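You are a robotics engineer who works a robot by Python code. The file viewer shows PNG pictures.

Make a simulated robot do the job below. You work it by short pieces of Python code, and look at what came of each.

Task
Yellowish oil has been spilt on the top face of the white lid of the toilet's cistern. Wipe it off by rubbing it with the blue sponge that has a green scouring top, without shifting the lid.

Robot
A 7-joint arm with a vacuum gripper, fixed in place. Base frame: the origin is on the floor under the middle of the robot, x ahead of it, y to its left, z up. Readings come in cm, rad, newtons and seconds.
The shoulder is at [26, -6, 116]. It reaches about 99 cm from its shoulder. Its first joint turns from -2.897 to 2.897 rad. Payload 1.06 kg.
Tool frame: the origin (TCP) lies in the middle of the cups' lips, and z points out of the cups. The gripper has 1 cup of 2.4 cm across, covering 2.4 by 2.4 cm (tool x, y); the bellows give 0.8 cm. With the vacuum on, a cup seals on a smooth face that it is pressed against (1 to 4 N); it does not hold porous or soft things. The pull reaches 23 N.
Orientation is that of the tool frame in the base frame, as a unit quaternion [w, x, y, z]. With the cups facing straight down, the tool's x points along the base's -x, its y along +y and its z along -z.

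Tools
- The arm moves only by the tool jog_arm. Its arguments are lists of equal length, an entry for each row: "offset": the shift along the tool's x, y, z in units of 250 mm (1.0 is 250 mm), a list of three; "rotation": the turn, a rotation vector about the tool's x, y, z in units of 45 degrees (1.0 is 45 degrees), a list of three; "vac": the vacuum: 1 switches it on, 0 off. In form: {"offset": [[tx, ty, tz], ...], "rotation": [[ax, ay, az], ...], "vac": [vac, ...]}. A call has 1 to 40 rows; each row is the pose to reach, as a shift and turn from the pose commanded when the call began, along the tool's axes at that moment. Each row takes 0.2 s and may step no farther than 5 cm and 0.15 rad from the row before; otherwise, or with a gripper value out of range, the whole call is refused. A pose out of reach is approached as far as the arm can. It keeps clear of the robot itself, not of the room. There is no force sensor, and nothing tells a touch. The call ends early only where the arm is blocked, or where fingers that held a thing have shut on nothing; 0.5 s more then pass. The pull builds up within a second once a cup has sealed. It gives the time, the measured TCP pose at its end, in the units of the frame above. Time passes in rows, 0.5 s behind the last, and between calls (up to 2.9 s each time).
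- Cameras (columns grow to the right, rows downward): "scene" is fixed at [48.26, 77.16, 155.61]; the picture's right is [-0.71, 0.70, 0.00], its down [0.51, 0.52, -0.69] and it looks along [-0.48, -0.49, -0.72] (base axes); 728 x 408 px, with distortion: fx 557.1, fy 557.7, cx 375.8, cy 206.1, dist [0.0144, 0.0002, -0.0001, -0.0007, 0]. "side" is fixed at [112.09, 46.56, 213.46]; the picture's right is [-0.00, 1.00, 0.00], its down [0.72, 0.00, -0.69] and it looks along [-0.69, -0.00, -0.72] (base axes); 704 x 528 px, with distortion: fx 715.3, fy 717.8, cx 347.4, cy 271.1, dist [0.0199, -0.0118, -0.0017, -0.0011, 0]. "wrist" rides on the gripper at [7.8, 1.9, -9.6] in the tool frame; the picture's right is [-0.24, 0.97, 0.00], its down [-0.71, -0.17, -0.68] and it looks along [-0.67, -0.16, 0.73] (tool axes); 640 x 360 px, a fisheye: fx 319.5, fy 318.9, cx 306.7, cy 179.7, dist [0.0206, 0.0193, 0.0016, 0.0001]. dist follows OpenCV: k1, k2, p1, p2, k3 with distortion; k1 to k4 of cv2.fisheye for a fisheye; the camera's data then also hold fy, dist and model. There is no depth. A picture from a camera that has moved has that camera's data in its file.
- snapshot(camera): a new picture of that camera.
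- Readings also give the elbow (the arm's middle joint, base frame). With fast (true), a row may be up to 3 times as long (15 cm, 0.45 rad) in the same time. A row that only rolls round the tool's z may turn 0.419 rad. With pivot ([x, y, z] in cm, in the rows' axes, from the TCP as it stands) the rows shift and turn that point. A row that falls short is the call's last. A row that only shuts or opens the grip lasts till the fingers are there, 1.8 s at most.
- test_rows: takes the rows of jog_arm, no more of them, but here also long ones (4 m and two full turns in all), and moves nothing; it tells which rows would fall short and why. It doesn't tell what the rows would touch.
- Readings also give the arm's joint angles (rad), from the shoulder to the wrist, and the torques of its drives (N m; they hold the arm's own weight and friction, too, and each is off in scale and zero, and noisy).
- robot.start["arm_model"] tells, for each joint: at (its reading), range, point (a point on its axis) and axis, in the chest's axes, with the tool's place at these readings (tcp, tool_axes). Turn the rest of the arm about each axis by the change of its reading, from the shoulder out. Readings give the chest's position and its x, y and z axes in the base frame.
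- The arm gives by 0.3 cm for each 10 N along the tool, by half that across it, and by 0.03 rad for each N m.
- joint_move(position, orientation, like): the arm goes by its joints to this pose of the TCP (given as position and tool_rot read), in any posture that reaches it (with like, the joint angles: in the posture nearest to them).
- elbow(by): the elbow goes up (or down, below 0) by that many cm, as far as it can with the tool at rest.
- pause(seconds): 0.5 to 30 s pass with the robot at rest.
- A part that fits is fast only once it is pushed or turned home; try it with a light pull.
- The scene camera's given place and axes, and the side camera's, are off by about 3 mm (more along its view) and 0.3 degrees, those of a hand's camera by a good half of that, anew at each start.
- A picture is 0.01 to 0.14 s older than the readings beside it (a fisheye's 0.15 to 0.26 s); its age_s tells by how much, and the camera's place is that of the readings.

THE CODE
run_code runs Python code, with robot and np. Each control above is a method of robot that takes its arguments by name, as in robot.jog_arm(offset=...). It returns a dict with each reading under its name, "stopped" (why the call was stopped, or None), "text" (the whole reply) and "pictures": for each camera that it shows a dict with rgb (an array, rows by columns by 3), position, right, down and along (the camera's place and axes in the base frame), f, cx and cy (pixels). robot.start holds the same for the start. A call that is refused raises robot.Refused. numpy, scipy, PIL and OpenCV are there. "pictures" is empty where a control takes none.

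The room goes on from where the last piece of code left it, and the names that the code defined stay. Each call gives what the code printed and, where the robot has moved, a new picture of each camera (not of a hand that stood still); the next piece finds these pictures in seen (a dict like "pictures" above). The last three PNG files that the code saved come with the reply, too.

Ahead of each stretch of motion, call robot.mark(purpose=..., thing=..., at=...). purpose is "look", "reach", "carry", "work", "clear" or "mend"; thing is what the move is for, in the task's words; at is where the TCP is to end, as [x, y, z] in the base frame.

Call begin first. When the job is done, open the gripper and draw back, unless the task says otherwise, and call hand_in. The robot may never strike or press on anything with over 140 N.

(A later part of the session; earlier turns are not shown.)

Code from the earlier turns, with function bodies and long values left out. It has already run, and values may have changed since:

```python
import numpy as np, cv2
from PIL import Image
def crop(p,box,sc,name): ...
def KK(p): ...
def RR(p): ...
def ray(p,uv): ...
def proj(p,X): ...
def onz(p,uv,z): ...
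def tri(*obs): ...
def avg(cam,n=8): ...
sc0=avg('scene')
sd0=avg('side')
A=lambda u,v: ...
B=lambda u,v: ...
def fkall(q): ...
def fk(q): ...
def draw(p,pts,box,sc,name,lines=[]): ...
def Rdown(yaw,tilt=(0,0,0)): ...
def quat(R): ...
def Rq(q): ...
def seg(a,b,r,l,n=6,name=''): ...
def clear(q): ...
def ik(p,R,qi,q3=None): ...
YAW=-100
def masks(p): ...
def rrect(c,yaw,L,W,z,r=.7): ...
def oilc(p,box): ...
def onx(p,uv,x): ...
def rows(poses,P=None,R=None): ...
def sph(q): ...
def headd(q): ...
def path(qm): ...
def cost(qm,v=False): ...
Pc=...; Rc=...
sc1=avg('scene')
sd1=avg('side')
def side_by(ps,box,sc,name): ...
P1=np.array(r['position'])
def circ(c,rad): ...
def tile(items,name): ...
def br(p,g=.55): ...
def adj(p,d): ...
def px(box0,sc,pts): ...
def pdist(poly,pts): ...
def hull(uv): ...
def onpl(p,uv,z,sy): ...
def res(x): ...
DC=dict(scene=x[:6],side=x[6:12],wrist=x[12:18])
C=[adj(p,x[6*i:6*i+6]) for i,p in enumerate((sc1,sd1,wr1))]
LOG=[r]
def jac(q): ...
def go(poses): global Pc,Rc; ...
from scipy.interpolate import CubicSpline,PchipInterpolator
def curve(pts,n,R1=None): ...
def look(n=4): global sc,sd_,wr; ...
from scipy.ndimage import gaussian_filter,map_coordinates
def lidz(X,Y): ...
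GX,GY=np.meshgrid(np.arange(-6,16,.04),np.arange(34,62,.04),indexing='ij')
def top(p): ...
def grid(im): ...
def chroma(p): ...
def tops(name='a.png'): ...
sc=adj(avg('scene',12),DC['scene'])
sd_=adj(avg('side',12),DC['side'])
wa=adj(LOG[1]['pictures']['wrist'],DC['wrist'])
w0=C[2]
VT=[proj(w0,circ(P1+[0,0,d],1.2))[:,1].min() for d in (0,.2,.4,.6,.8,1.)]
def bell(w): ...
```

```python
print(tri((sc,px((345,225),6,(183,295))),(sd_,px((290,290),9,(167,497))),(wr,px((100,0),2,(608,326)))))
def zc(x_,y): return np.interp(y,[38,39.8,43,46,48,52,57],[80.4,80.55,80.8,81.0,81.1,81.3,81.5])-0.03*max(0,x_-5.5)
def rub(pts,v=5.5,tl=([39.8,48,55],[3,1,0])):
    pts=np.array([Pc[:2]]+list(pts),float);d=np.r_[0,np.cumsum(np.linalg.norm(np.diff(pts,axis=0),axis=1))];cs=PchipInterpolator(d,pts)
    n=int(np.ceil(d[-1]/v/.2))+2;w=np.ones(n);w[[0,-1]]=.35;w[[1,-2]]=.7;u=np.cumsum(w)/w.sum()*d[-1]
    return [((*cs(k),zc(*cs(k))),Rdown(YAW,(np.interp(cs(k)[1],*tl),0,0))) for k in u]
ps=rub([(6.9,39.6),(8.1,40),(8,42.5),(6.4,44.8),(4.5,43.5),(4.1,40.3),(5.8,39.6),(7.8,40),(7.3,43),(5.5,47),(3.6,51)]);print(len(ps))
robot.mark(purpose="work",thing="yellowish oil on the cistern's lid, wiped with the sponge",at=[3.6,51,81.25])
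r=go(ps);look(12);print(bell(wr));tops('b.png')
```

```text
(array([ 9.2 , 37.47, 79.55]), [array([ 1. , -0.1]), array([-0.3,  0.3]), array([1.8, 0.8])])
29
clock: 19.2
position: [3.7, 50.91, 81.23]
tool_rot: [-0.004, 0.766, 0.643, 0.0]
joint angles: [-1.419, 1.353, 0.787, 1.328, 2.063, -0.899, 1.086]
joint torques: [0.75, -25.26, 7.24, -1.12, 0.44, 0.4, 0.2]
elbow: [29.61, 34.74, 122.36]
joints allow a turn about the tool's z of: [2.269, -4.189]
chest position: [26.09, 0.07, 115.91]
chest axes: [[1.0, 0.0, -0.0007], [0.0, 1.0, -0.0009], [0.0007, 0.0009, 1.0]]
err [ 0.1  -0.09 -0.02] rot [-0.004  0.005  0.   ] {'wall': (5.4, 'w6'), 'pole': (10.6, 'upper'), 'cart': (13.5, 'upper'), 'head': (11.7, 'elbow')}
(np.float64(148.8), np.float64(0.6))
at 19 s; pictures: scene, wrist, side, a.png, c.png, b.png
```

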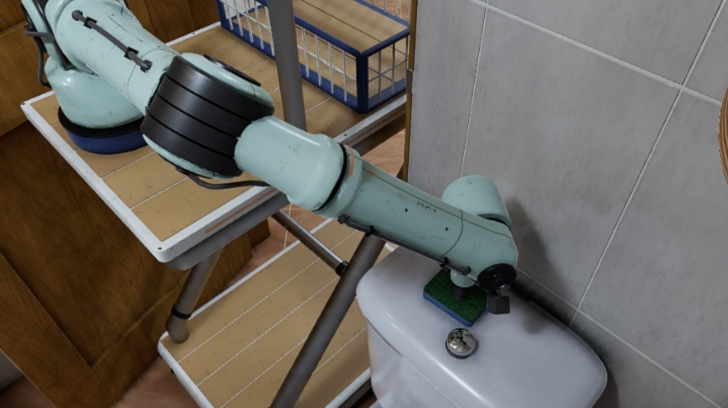

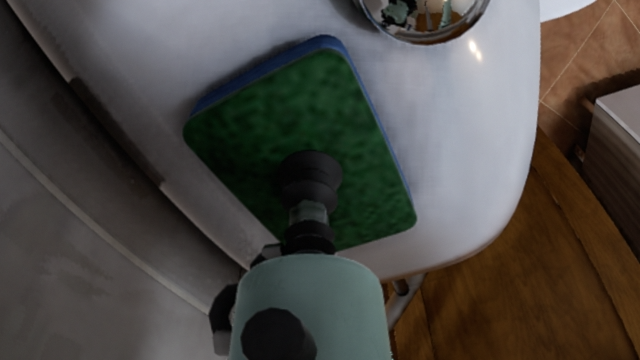

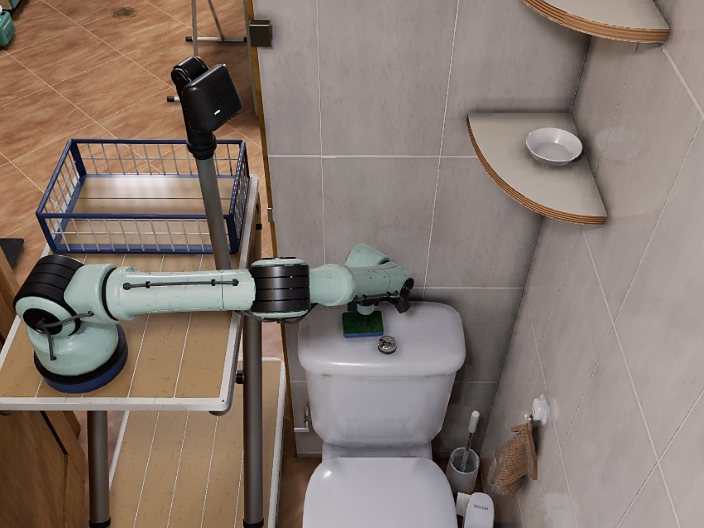

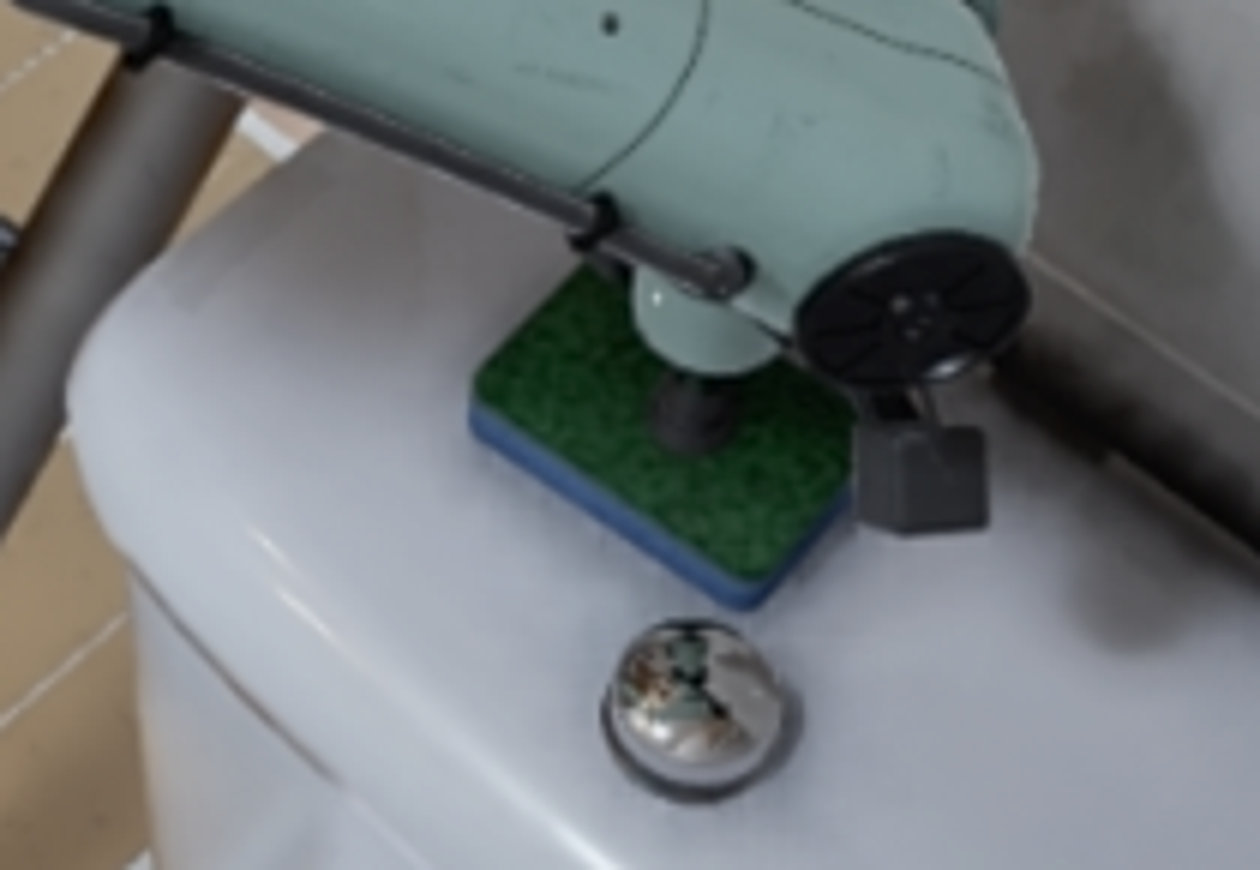

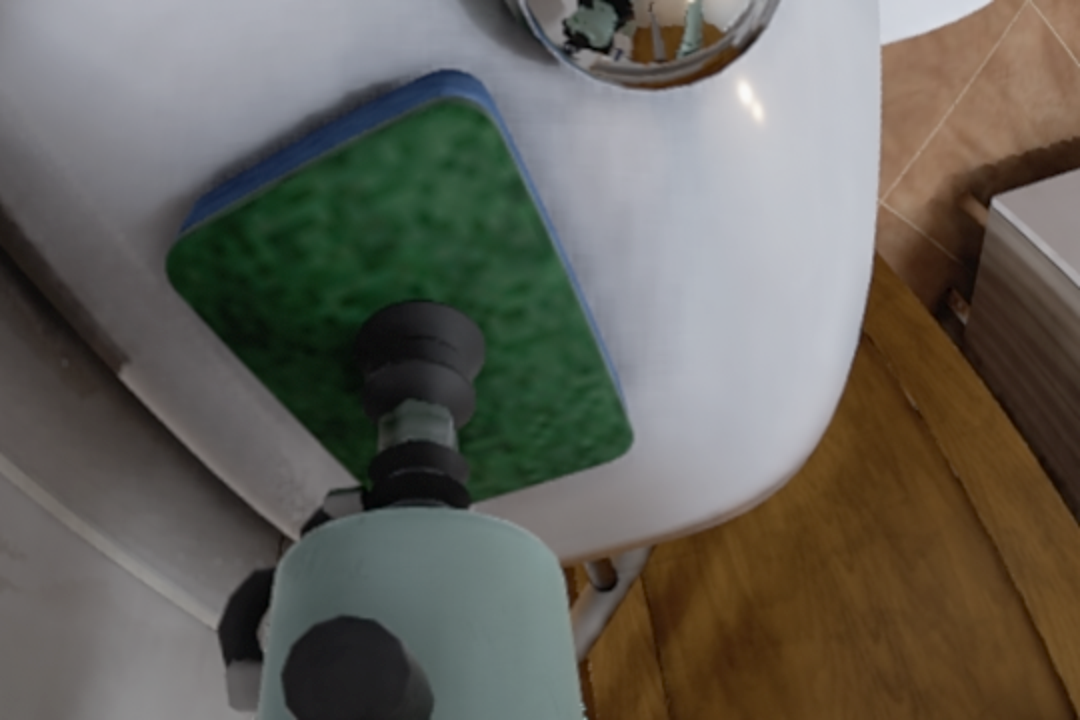

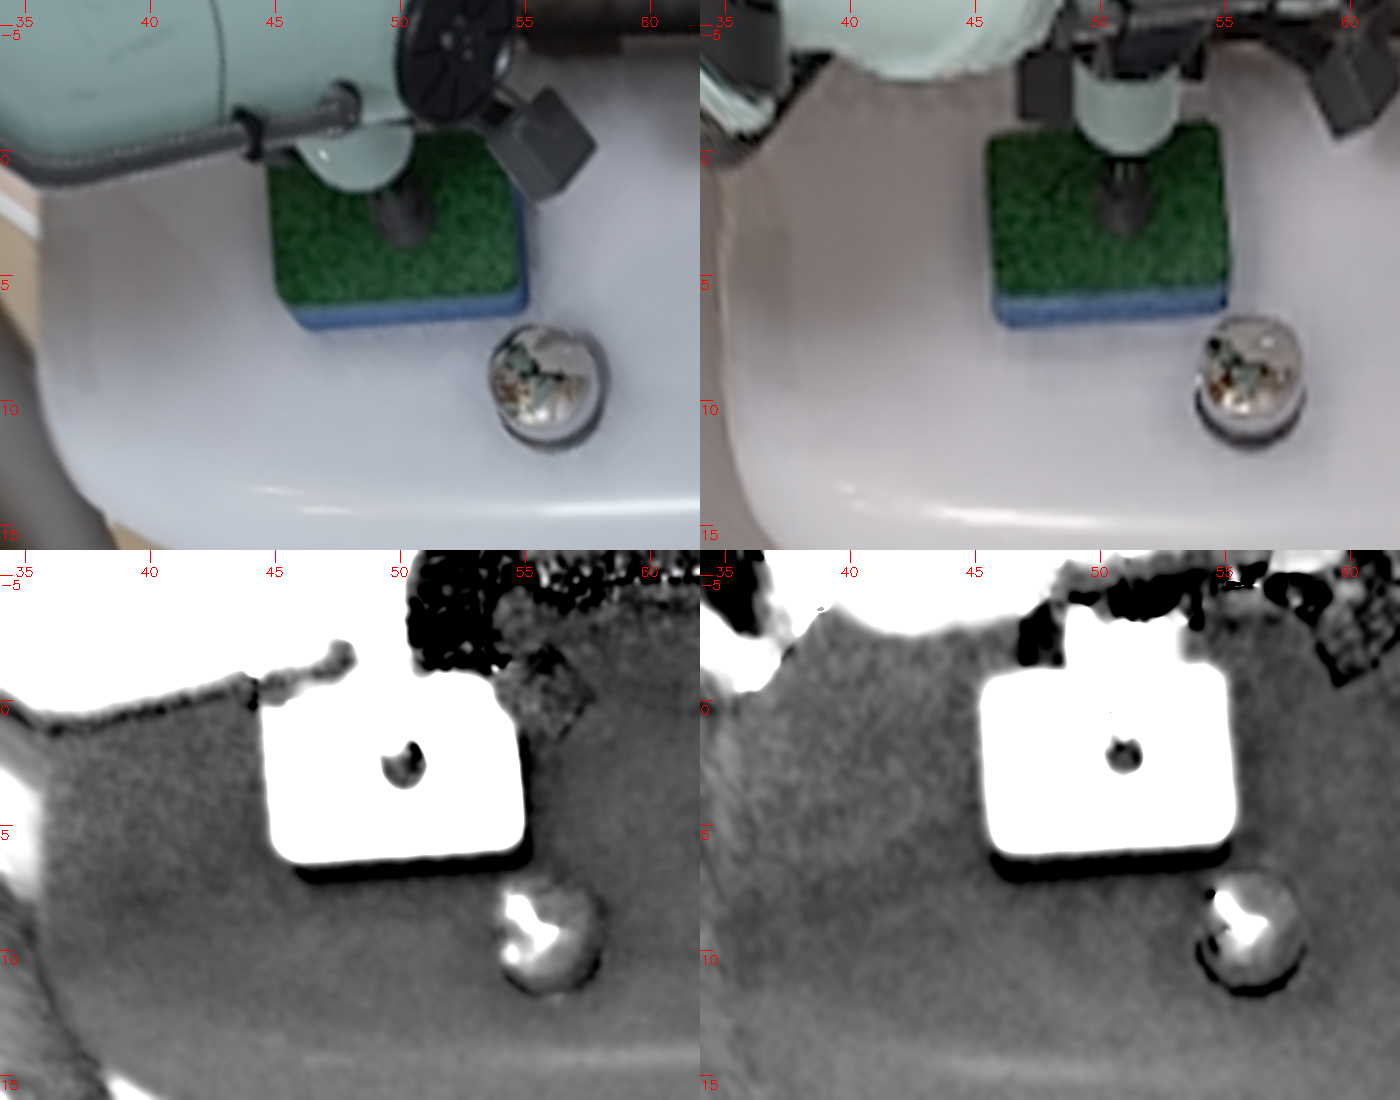

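```python
sc=adj(avg('scene',24),DC['scene']);sd_=adj(avg('side',24),DC['side']);wr=adj(avg('wrist',12),DC['wrist']);K3=(sc,sd_,wr)
def hp(p,g=1800):
    l=np.log(gaussian_filter(top(p).mean(2),2).clip(1));return grid(np.repeat((128+(l-gaussian_filter(l,25))*g).clip(0,255).astype(np.uint8)[...,None],3,2))[:,:400]
Image.fromarray(np.r_[np.concatenate([hp(adj(sc0,DC['scene'])),hp(C[0]),hp(sc)],1),np.concatenate([hp(adj(sd0,DC['side'])),hp(C[1]),hp(sd_)],1)]).save('a.png')
def st(p,lo,hi): q=dict(p);q['rgb']=((p['rgb'].astype(float)-lo)/(hi-lo)*255).clip(0,255).astype(np.uint8);return q
side_by([st(sc1,60,190),st(sc,60,190)],(350,240,430,320),9,'b.png');side_by([st(sd1,60,190),st(sd_,60,190)],(290,305,350,385),12,'c.png')
```

```text
at 19 s; pictures: a.png, b.png, c.png
```

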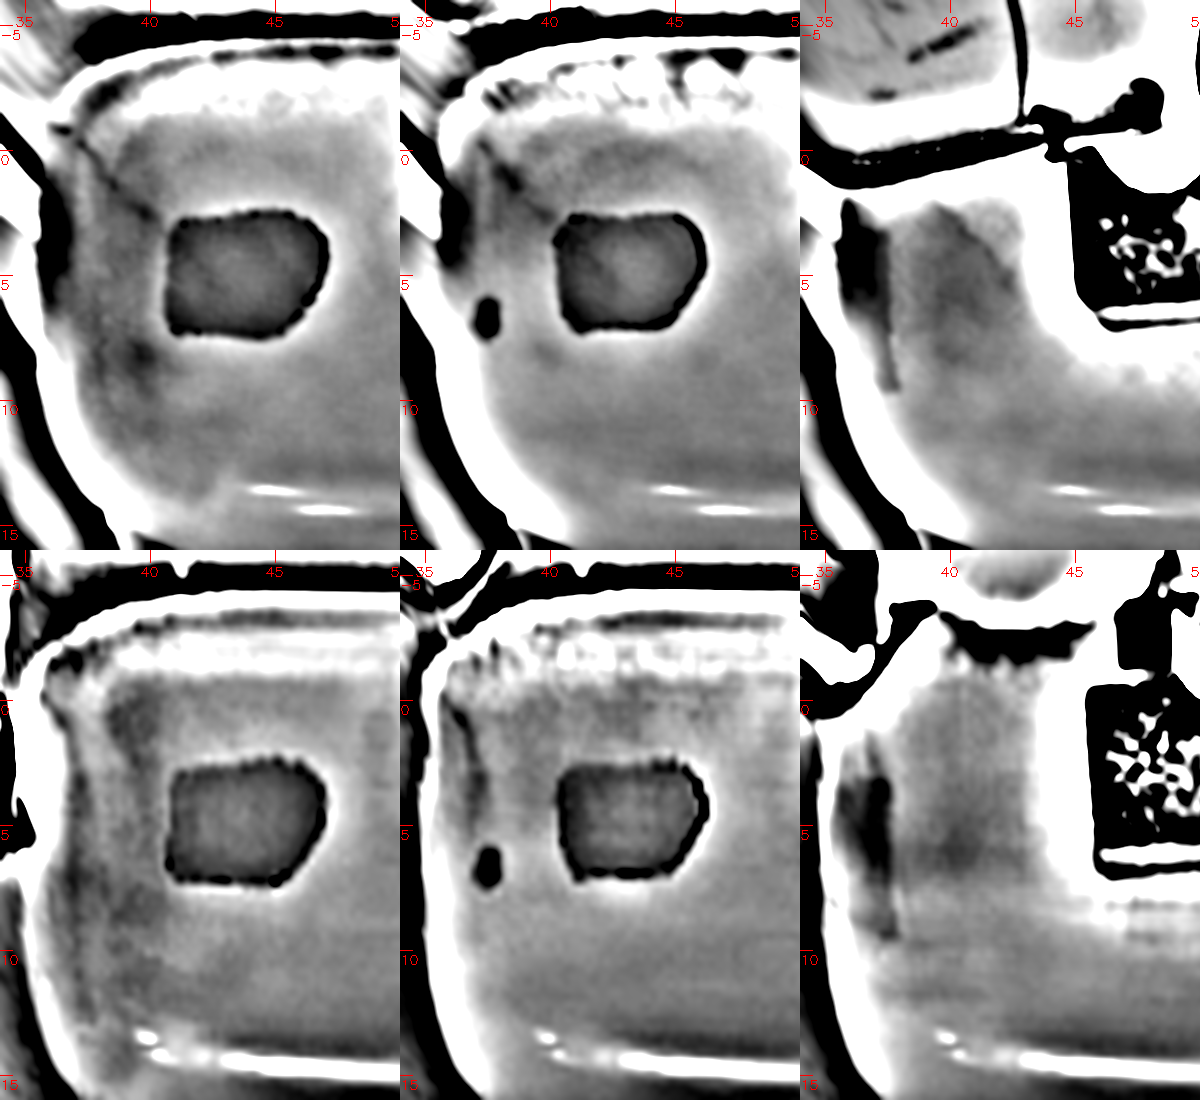

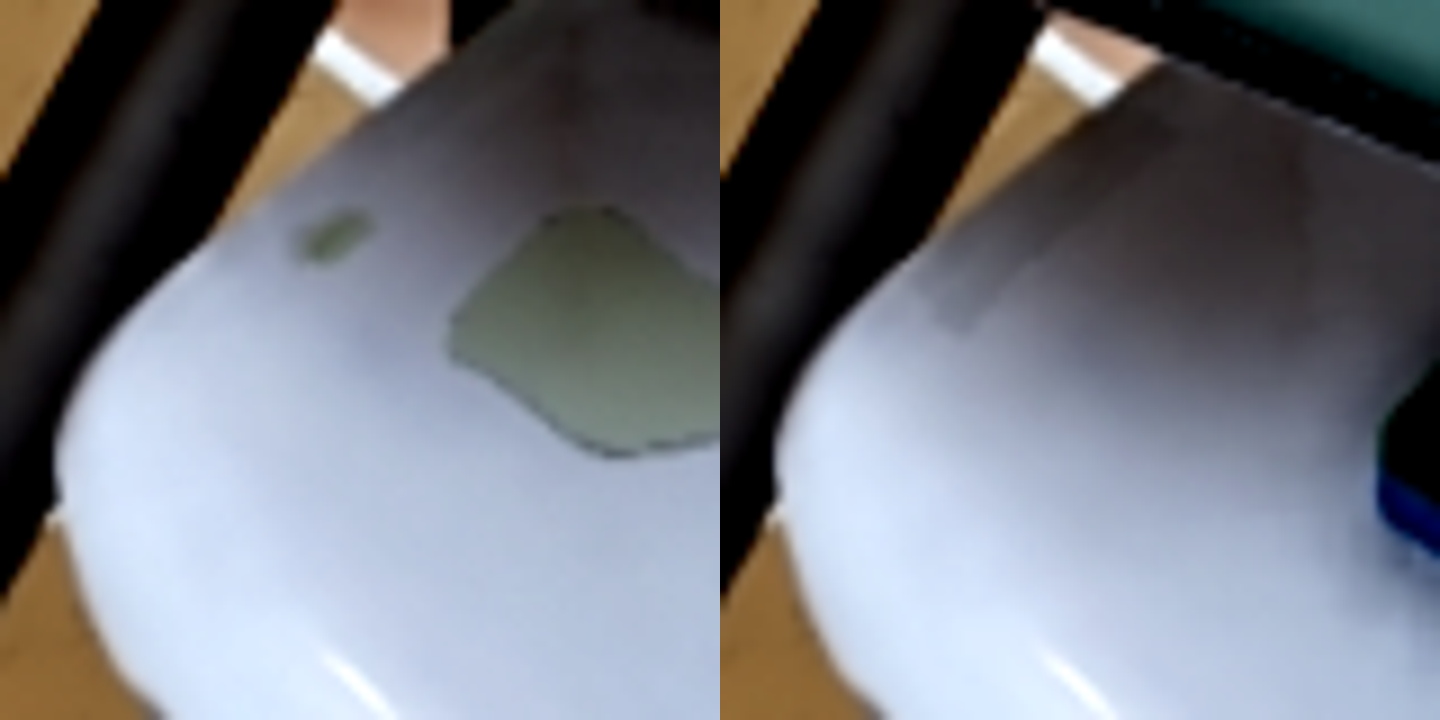

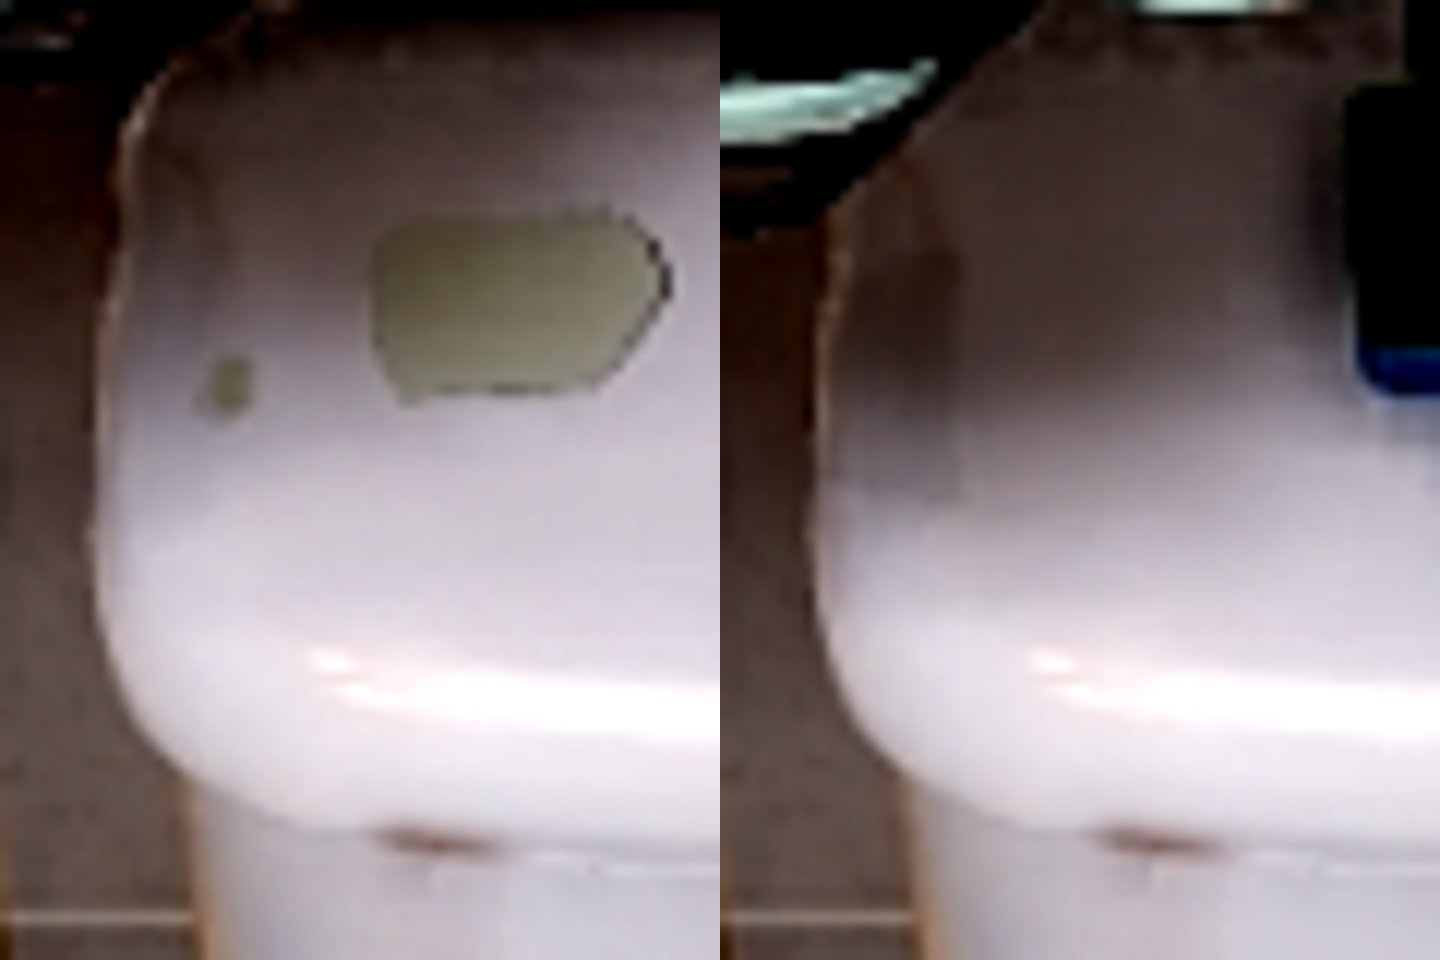

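```python
def zc(x_,y): return np.interp(y,[38,39.8,43,46,48,52,57],[80.3,80.5,80.75,80.92,81.02,81.22,81.4])-0.03*max(0,x_-5.5)
ps=rub([(4.3,46),(4.2,41),(4.9,38.7),(8.2,38.6),(4.5,38.4),(7.9,38.5),(6.4,39.0),(6.2,42),(5.2,46.5),(3.1,51.2)],v=6,tl=([38.5,40,43,48,55],[7.5,5,3,1,0]));print(len(ps))
print(robot.test_rows(**rows(ps))['text'])
robot.mark(purpose="work",thing="yellowish oil on the cistern's lid, wiped with the sponge",at=[3.1,51.2,81.2])
r=go(ps);look(20);print(bell(wr));tops('a.png')
side_by([st(K3[0],60,190),st(sc,60,190)],(350,240,430,320),9,'b.png')
Image.fromarray(np.concatenate([hp(K3[0]),hp(sc),hp(K3[1]),hp(sd_)],1)).save('c.png')
```

```text
34
every row is in reach
clock: 26.4
position: [3.13, 51.21, 81.37]
tool_rot: [-0.003, 0.765, 0.644, 0.004]
joint angles: [-1.436, 1.349, 0.78, 1.312, 2.073, -0.906, 1.084]
joint torques: [0.32, -24.89, 7.99, -1.5, 0.68, 0.43, 0.18]
elbow: [28.71, 35.2, 122.53]
joints allow a turn about the tool's z of: [2.269, -4.189]
chest position: [26.09, 0.08, 115.91]
chest axes: [[1.0, 0.0, -0.0007], [0.0, 1.0, -0.0009], [0.0007, 0.0009, 1.0]]
err [0.03 0.01 0.19] rot [ 0.    -0.002  0.003] {'wall': (4.8, 'w6'), 'pole': (10.2, 'upper'), 'cart': (13.5, 'upper'), 'head': (11.3, 'elbow')}
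(np.float64(147.2), np.float64(0.51))
at 26 s; pictures: scene, wrist, side, a.png, b.png, c.png
```

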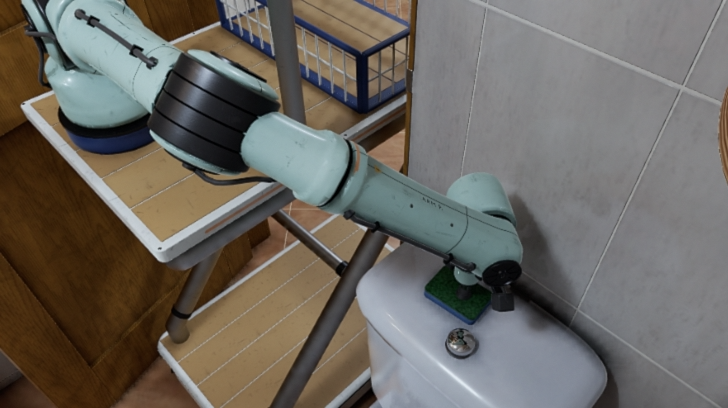

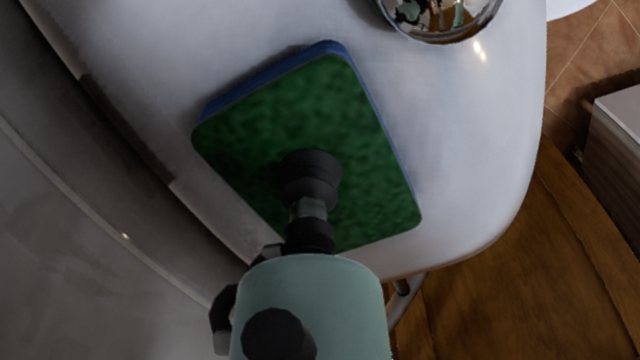

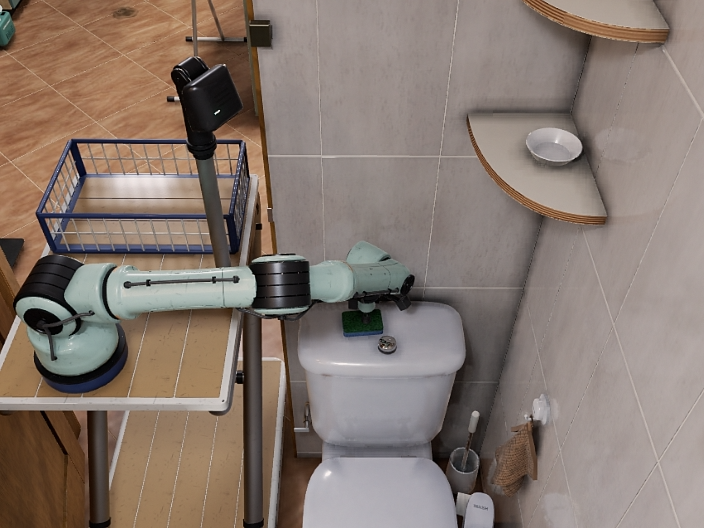

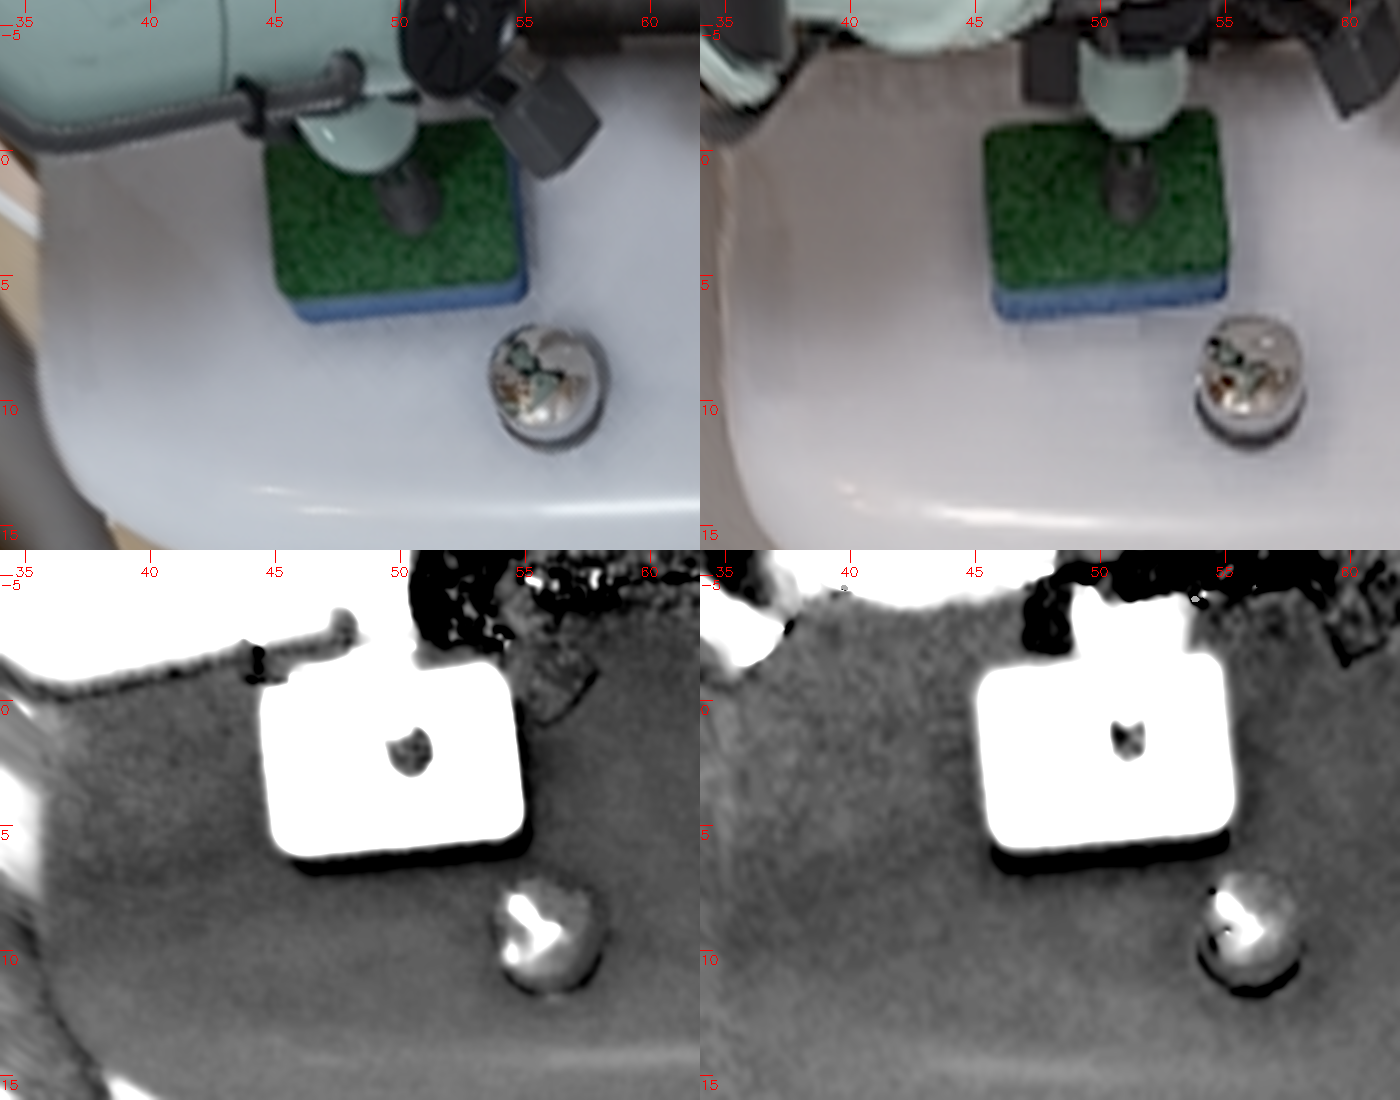

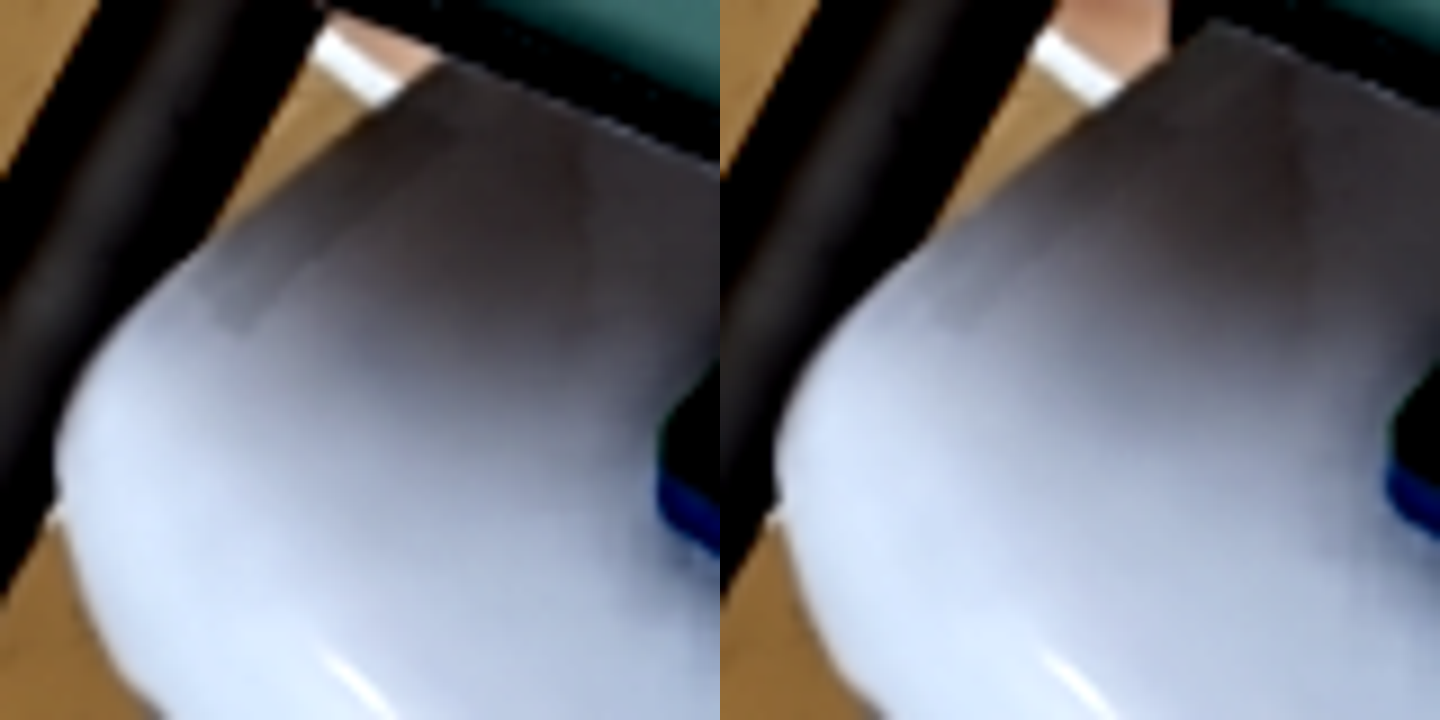

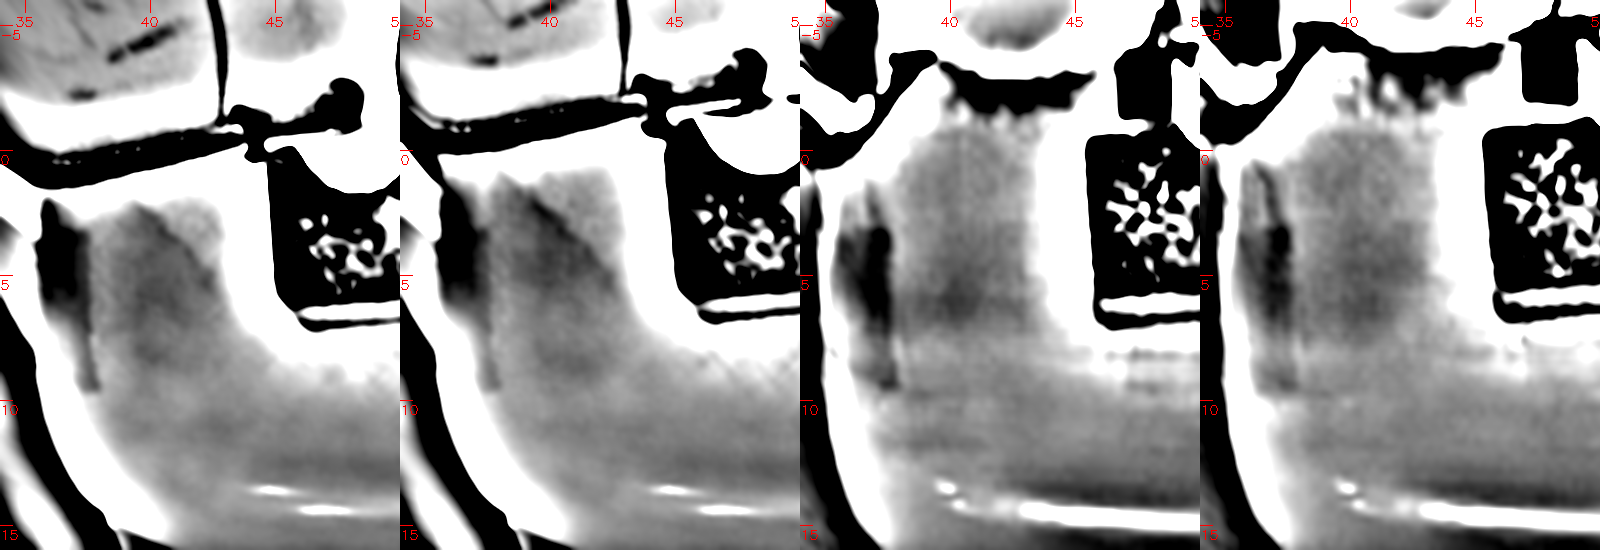

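```python
def reg(p,xr,yr): t=top(p);m=(GX>xr[0])&(GX<xr[1])&(GY>yr[0])&(GY<yr[1]);return np.log(t[m].mean(0))
for n,p in [('drop t6',C[0]),('scene t19',K3[0]),('scene now',sc),('side t19',K3[1]),('side now',sd_)]:
    xr=(6.2,7.2) if 'drop' in n else (4,9);print(n,reg(p,xr,(37.0,37.5))-reg(p,xr,(38.3,38.8)))
ps=curve([(2.1,54,81.35),(1.45,57.9,81.5)],9,Rdown(YAW-3.5))
robot.mark(purpose="carry",thing="blue sponge with the green scouring top",at=[1.45,57.9,81.5])
r=go(ps);look(20);print(bell(wr));tops('b.png')
for n,p in [('scene now',sc),('side now',sd_)]: print(n,reg(p,(4,9),(37.0,37.5))-reg(p,(4,9),(38.3,38.8)))
side_by([br(sd0,.8),br(sd_,.8)],(270,290,400,490),5,'c.png')
```

```text
drop t6 [-0.171 -0.162 -0.254]
scene t19 [-0.063 -0.062 -0.07 ]
scene now [-0.038 -0.037 -0.039]
side t19 [-0.094 -0.098 -0.106]
side now [-0.07  -0.075 -0.08 ]
clock: 28.6
position: [1.49, 57.89, 81.5]
tool_rot: [0.0, 0.785, 0.62, 0.001]
joint angles: [-1.513, 1.45, 0.801, 0.99, 2.162, -1.035, 0.951]
joint torques: [0.78, -26.85, 6.81, -2.04, 0.68, 0.15, 0.19]
elbow: [25.26, 35.69, 118.43]
joints allow a turn about the tool's z of: [2.269, -4.014]
chest position: [26.08, 0.09, 115.91]
chest axes: [[1.0, 0.0, -0.0006], [0.0, 1.0, -0.001], [0.0006, 0.001, 1.0]]
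err [ 0.04 -0.01  0.  ] rot [ 0.001 -0.002  0.002] {'wall': (3.1, 'w6'), 'pole': (8.3, 'upper'), 'cart': (13.5, 'upper'), 'head': (13.9, 'elbow')}
(np.float64(146.3), np.float64(0.46))
scene now [-0.013 -0.01  -0.006]
side now [-0.057 -0.062 -0.059]
at 29 s; pictures: scene, wrist, side, a.png, b.png, c.png
```

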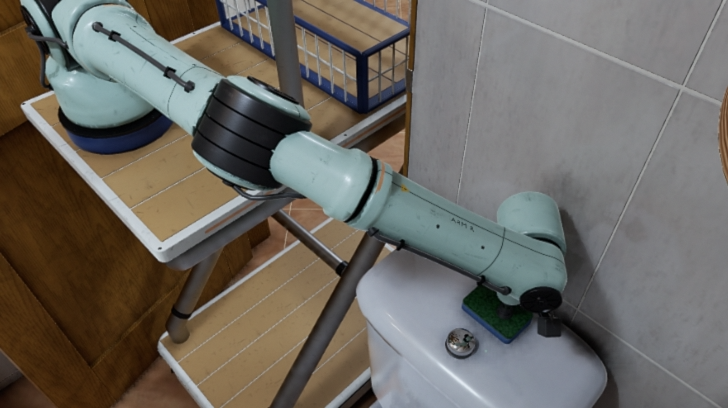

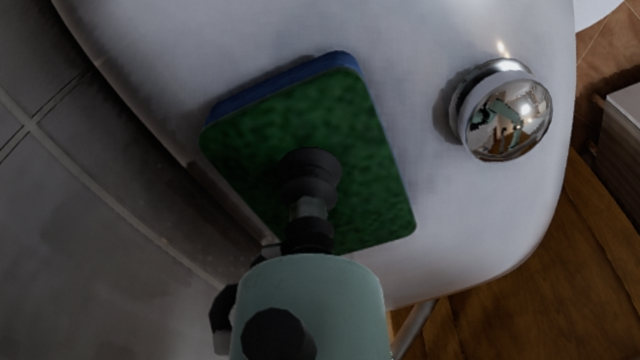

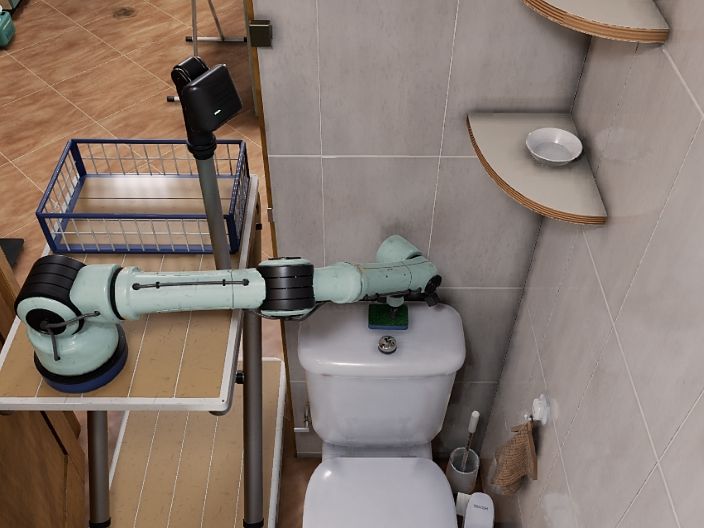

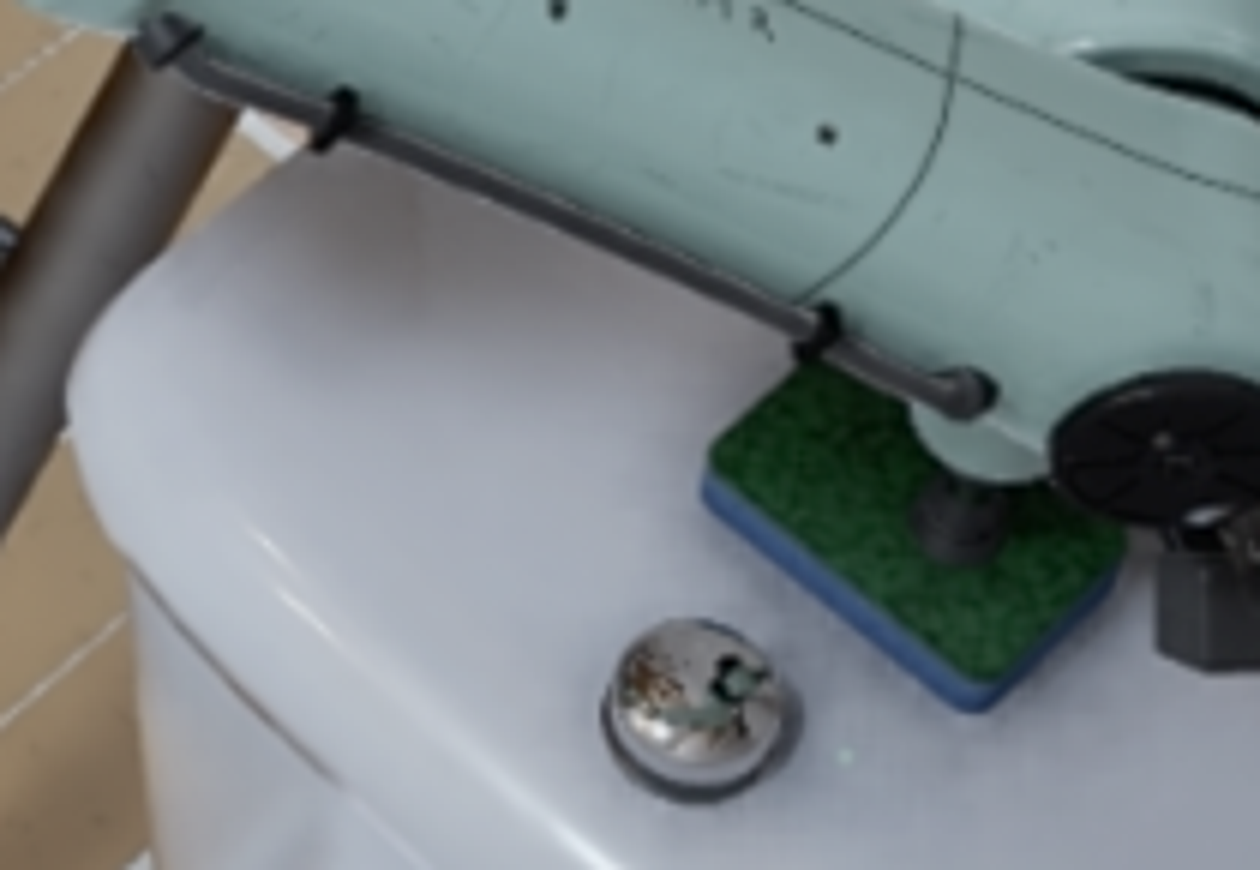

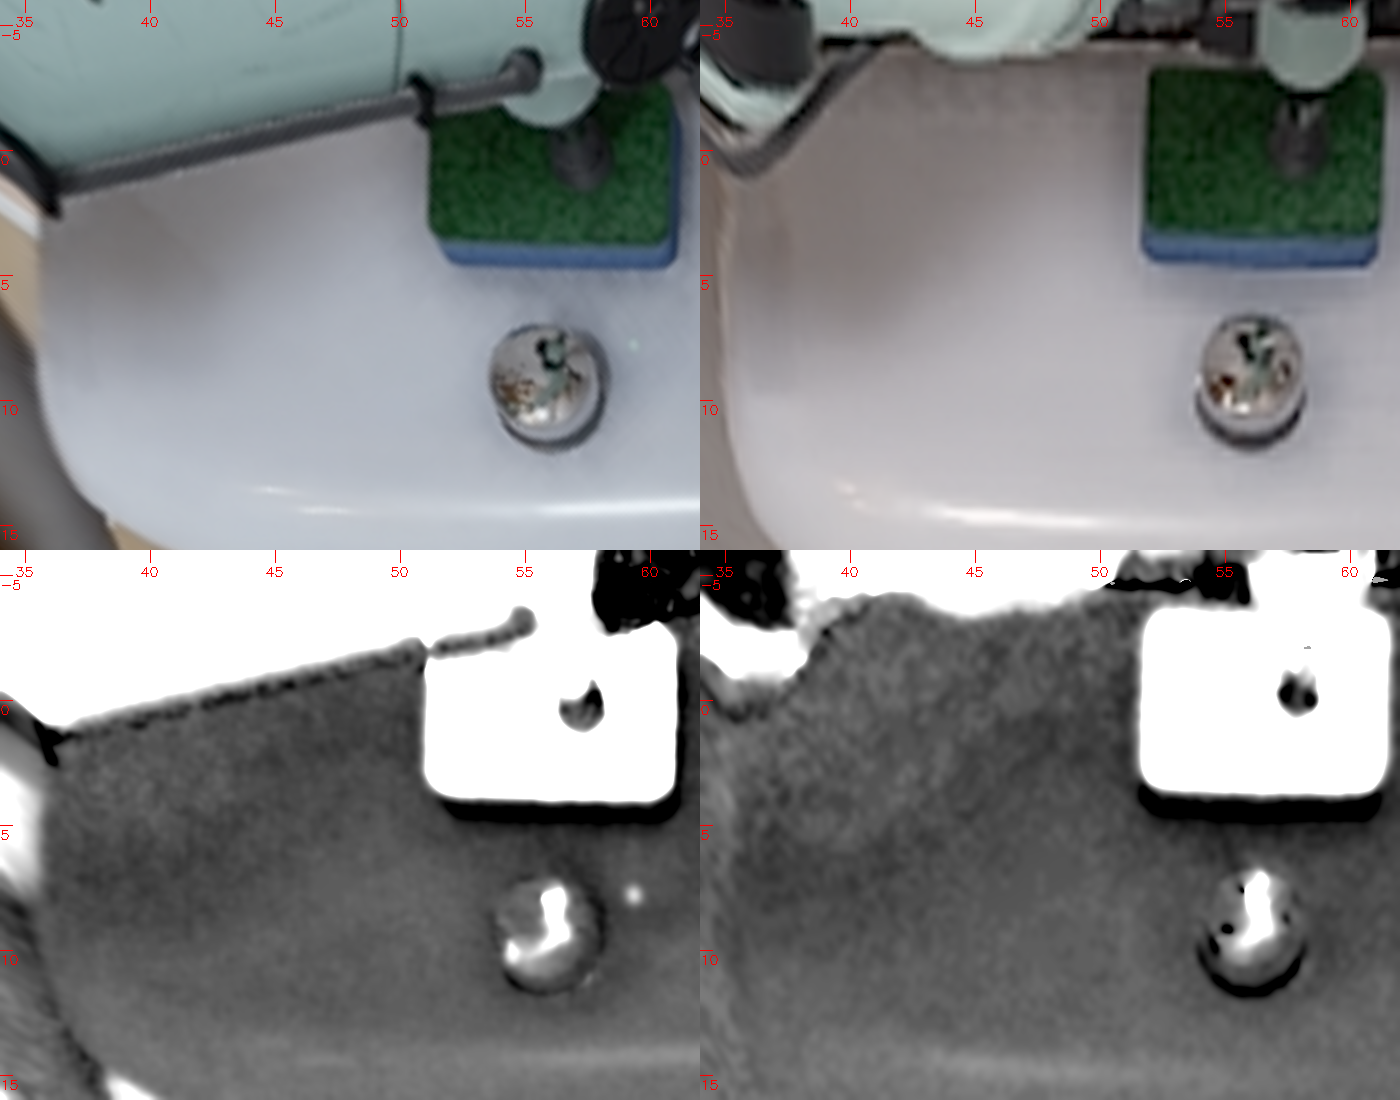

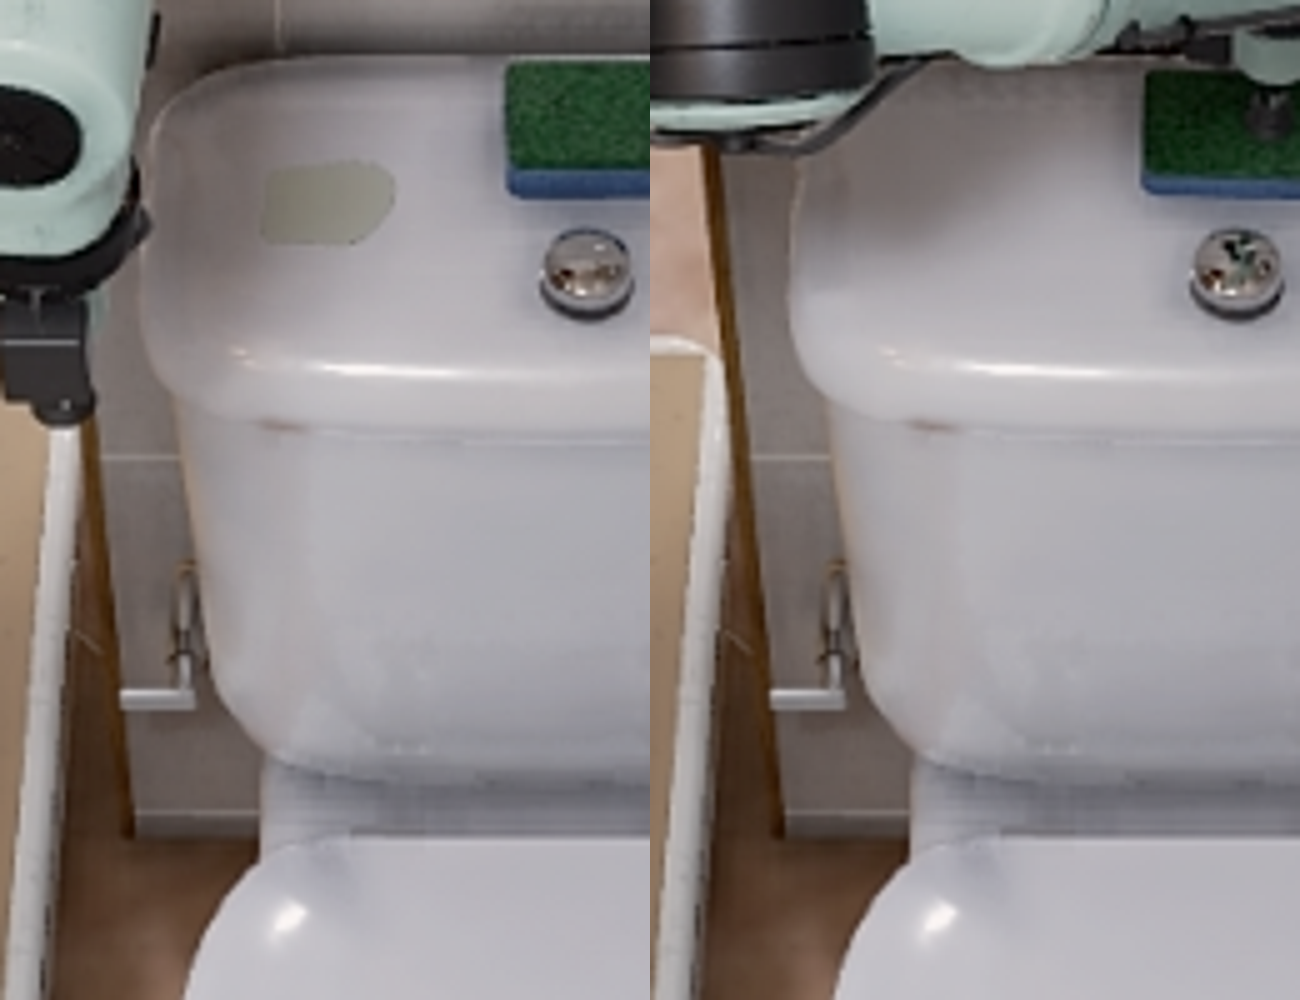

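```python
ps=curve([(1.45,57.9,83),(1.6,57.9,85),(5,57.2,91),(12,55.5,97)],11)
print(robot.test_rows(**rows(ps))['text'],clear(ik(np.array([12,55.5,97]),Rc,np.array(r['joint angles']))[0]))
robot.mark(purpose="clear",thing="blue sponge with the green scouring top",at=[12,55.5,97])
r=go(ps);look(20);tops('b.png')
side_by([br(sc0,.8),br(sc,.8)],(345,225,615,408),3,'a.png')
def shift(a,b,box):
    f=lambda p:cv2.cvtColor(p['rgb'][box[1]:box[3],box[0]:box[2]],cv2.COLOR_RGB2GRAY).astype(np.float32)
    return cv2.findTransformECC(f(a),f(b),np.eye(2,3,dtype=np.float32),cv2.MOTION_TRANSLATION)[1][:,2]
print('lid corner shifts px',shift(sc0,sc,(350,275,372,315)),shift(sd0,sd_,(445,345,472,380)))
```

```text
every row is in reach {'wall': (13.5, 'w6'), 'pole': (14.9, 'upper'), 'cart': (13.5, 'upper'), 'head': (10.2, 'elbow')}
clock: 31.9
position: [12.01, 55.58, 97.02]
tool_rot: [0.0, 0.785, 0.62, 0.001]
joint angles: [-1.225, 1.143, 0.915, 1.33, 2.208, -1.115, 0.918]
joint torques: [1.25, -26.29, 8.69, -2.56, 0.85, 0.14, 0.22]
elbow: [36.0, 31.61, 131.01]
joints allow a turn about the tool's z of: [2.443, -4.014]
chest position: [26.1, 0.09, 115.91]
chest axes: [[1.0, 0.0, -0.0007], [0.0, 1.0, -0.0011], [0.0007, 0.0011, 1.0]]
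err [0.01 0.08 0.02] rot [ 0.001 -0.002  0.002] {'wall': (13.5, 'w6'), 'pole': (14.9, 'upper'), 'cart': (13.5, 'upper'), 'head': (10.2, 'elbow')}
lid corner shifts px [ 0.122 -1.547] [-0.045  0.048]
at 32 s; pictures: scene, wrist, side, c.png, b.png, a.png
```

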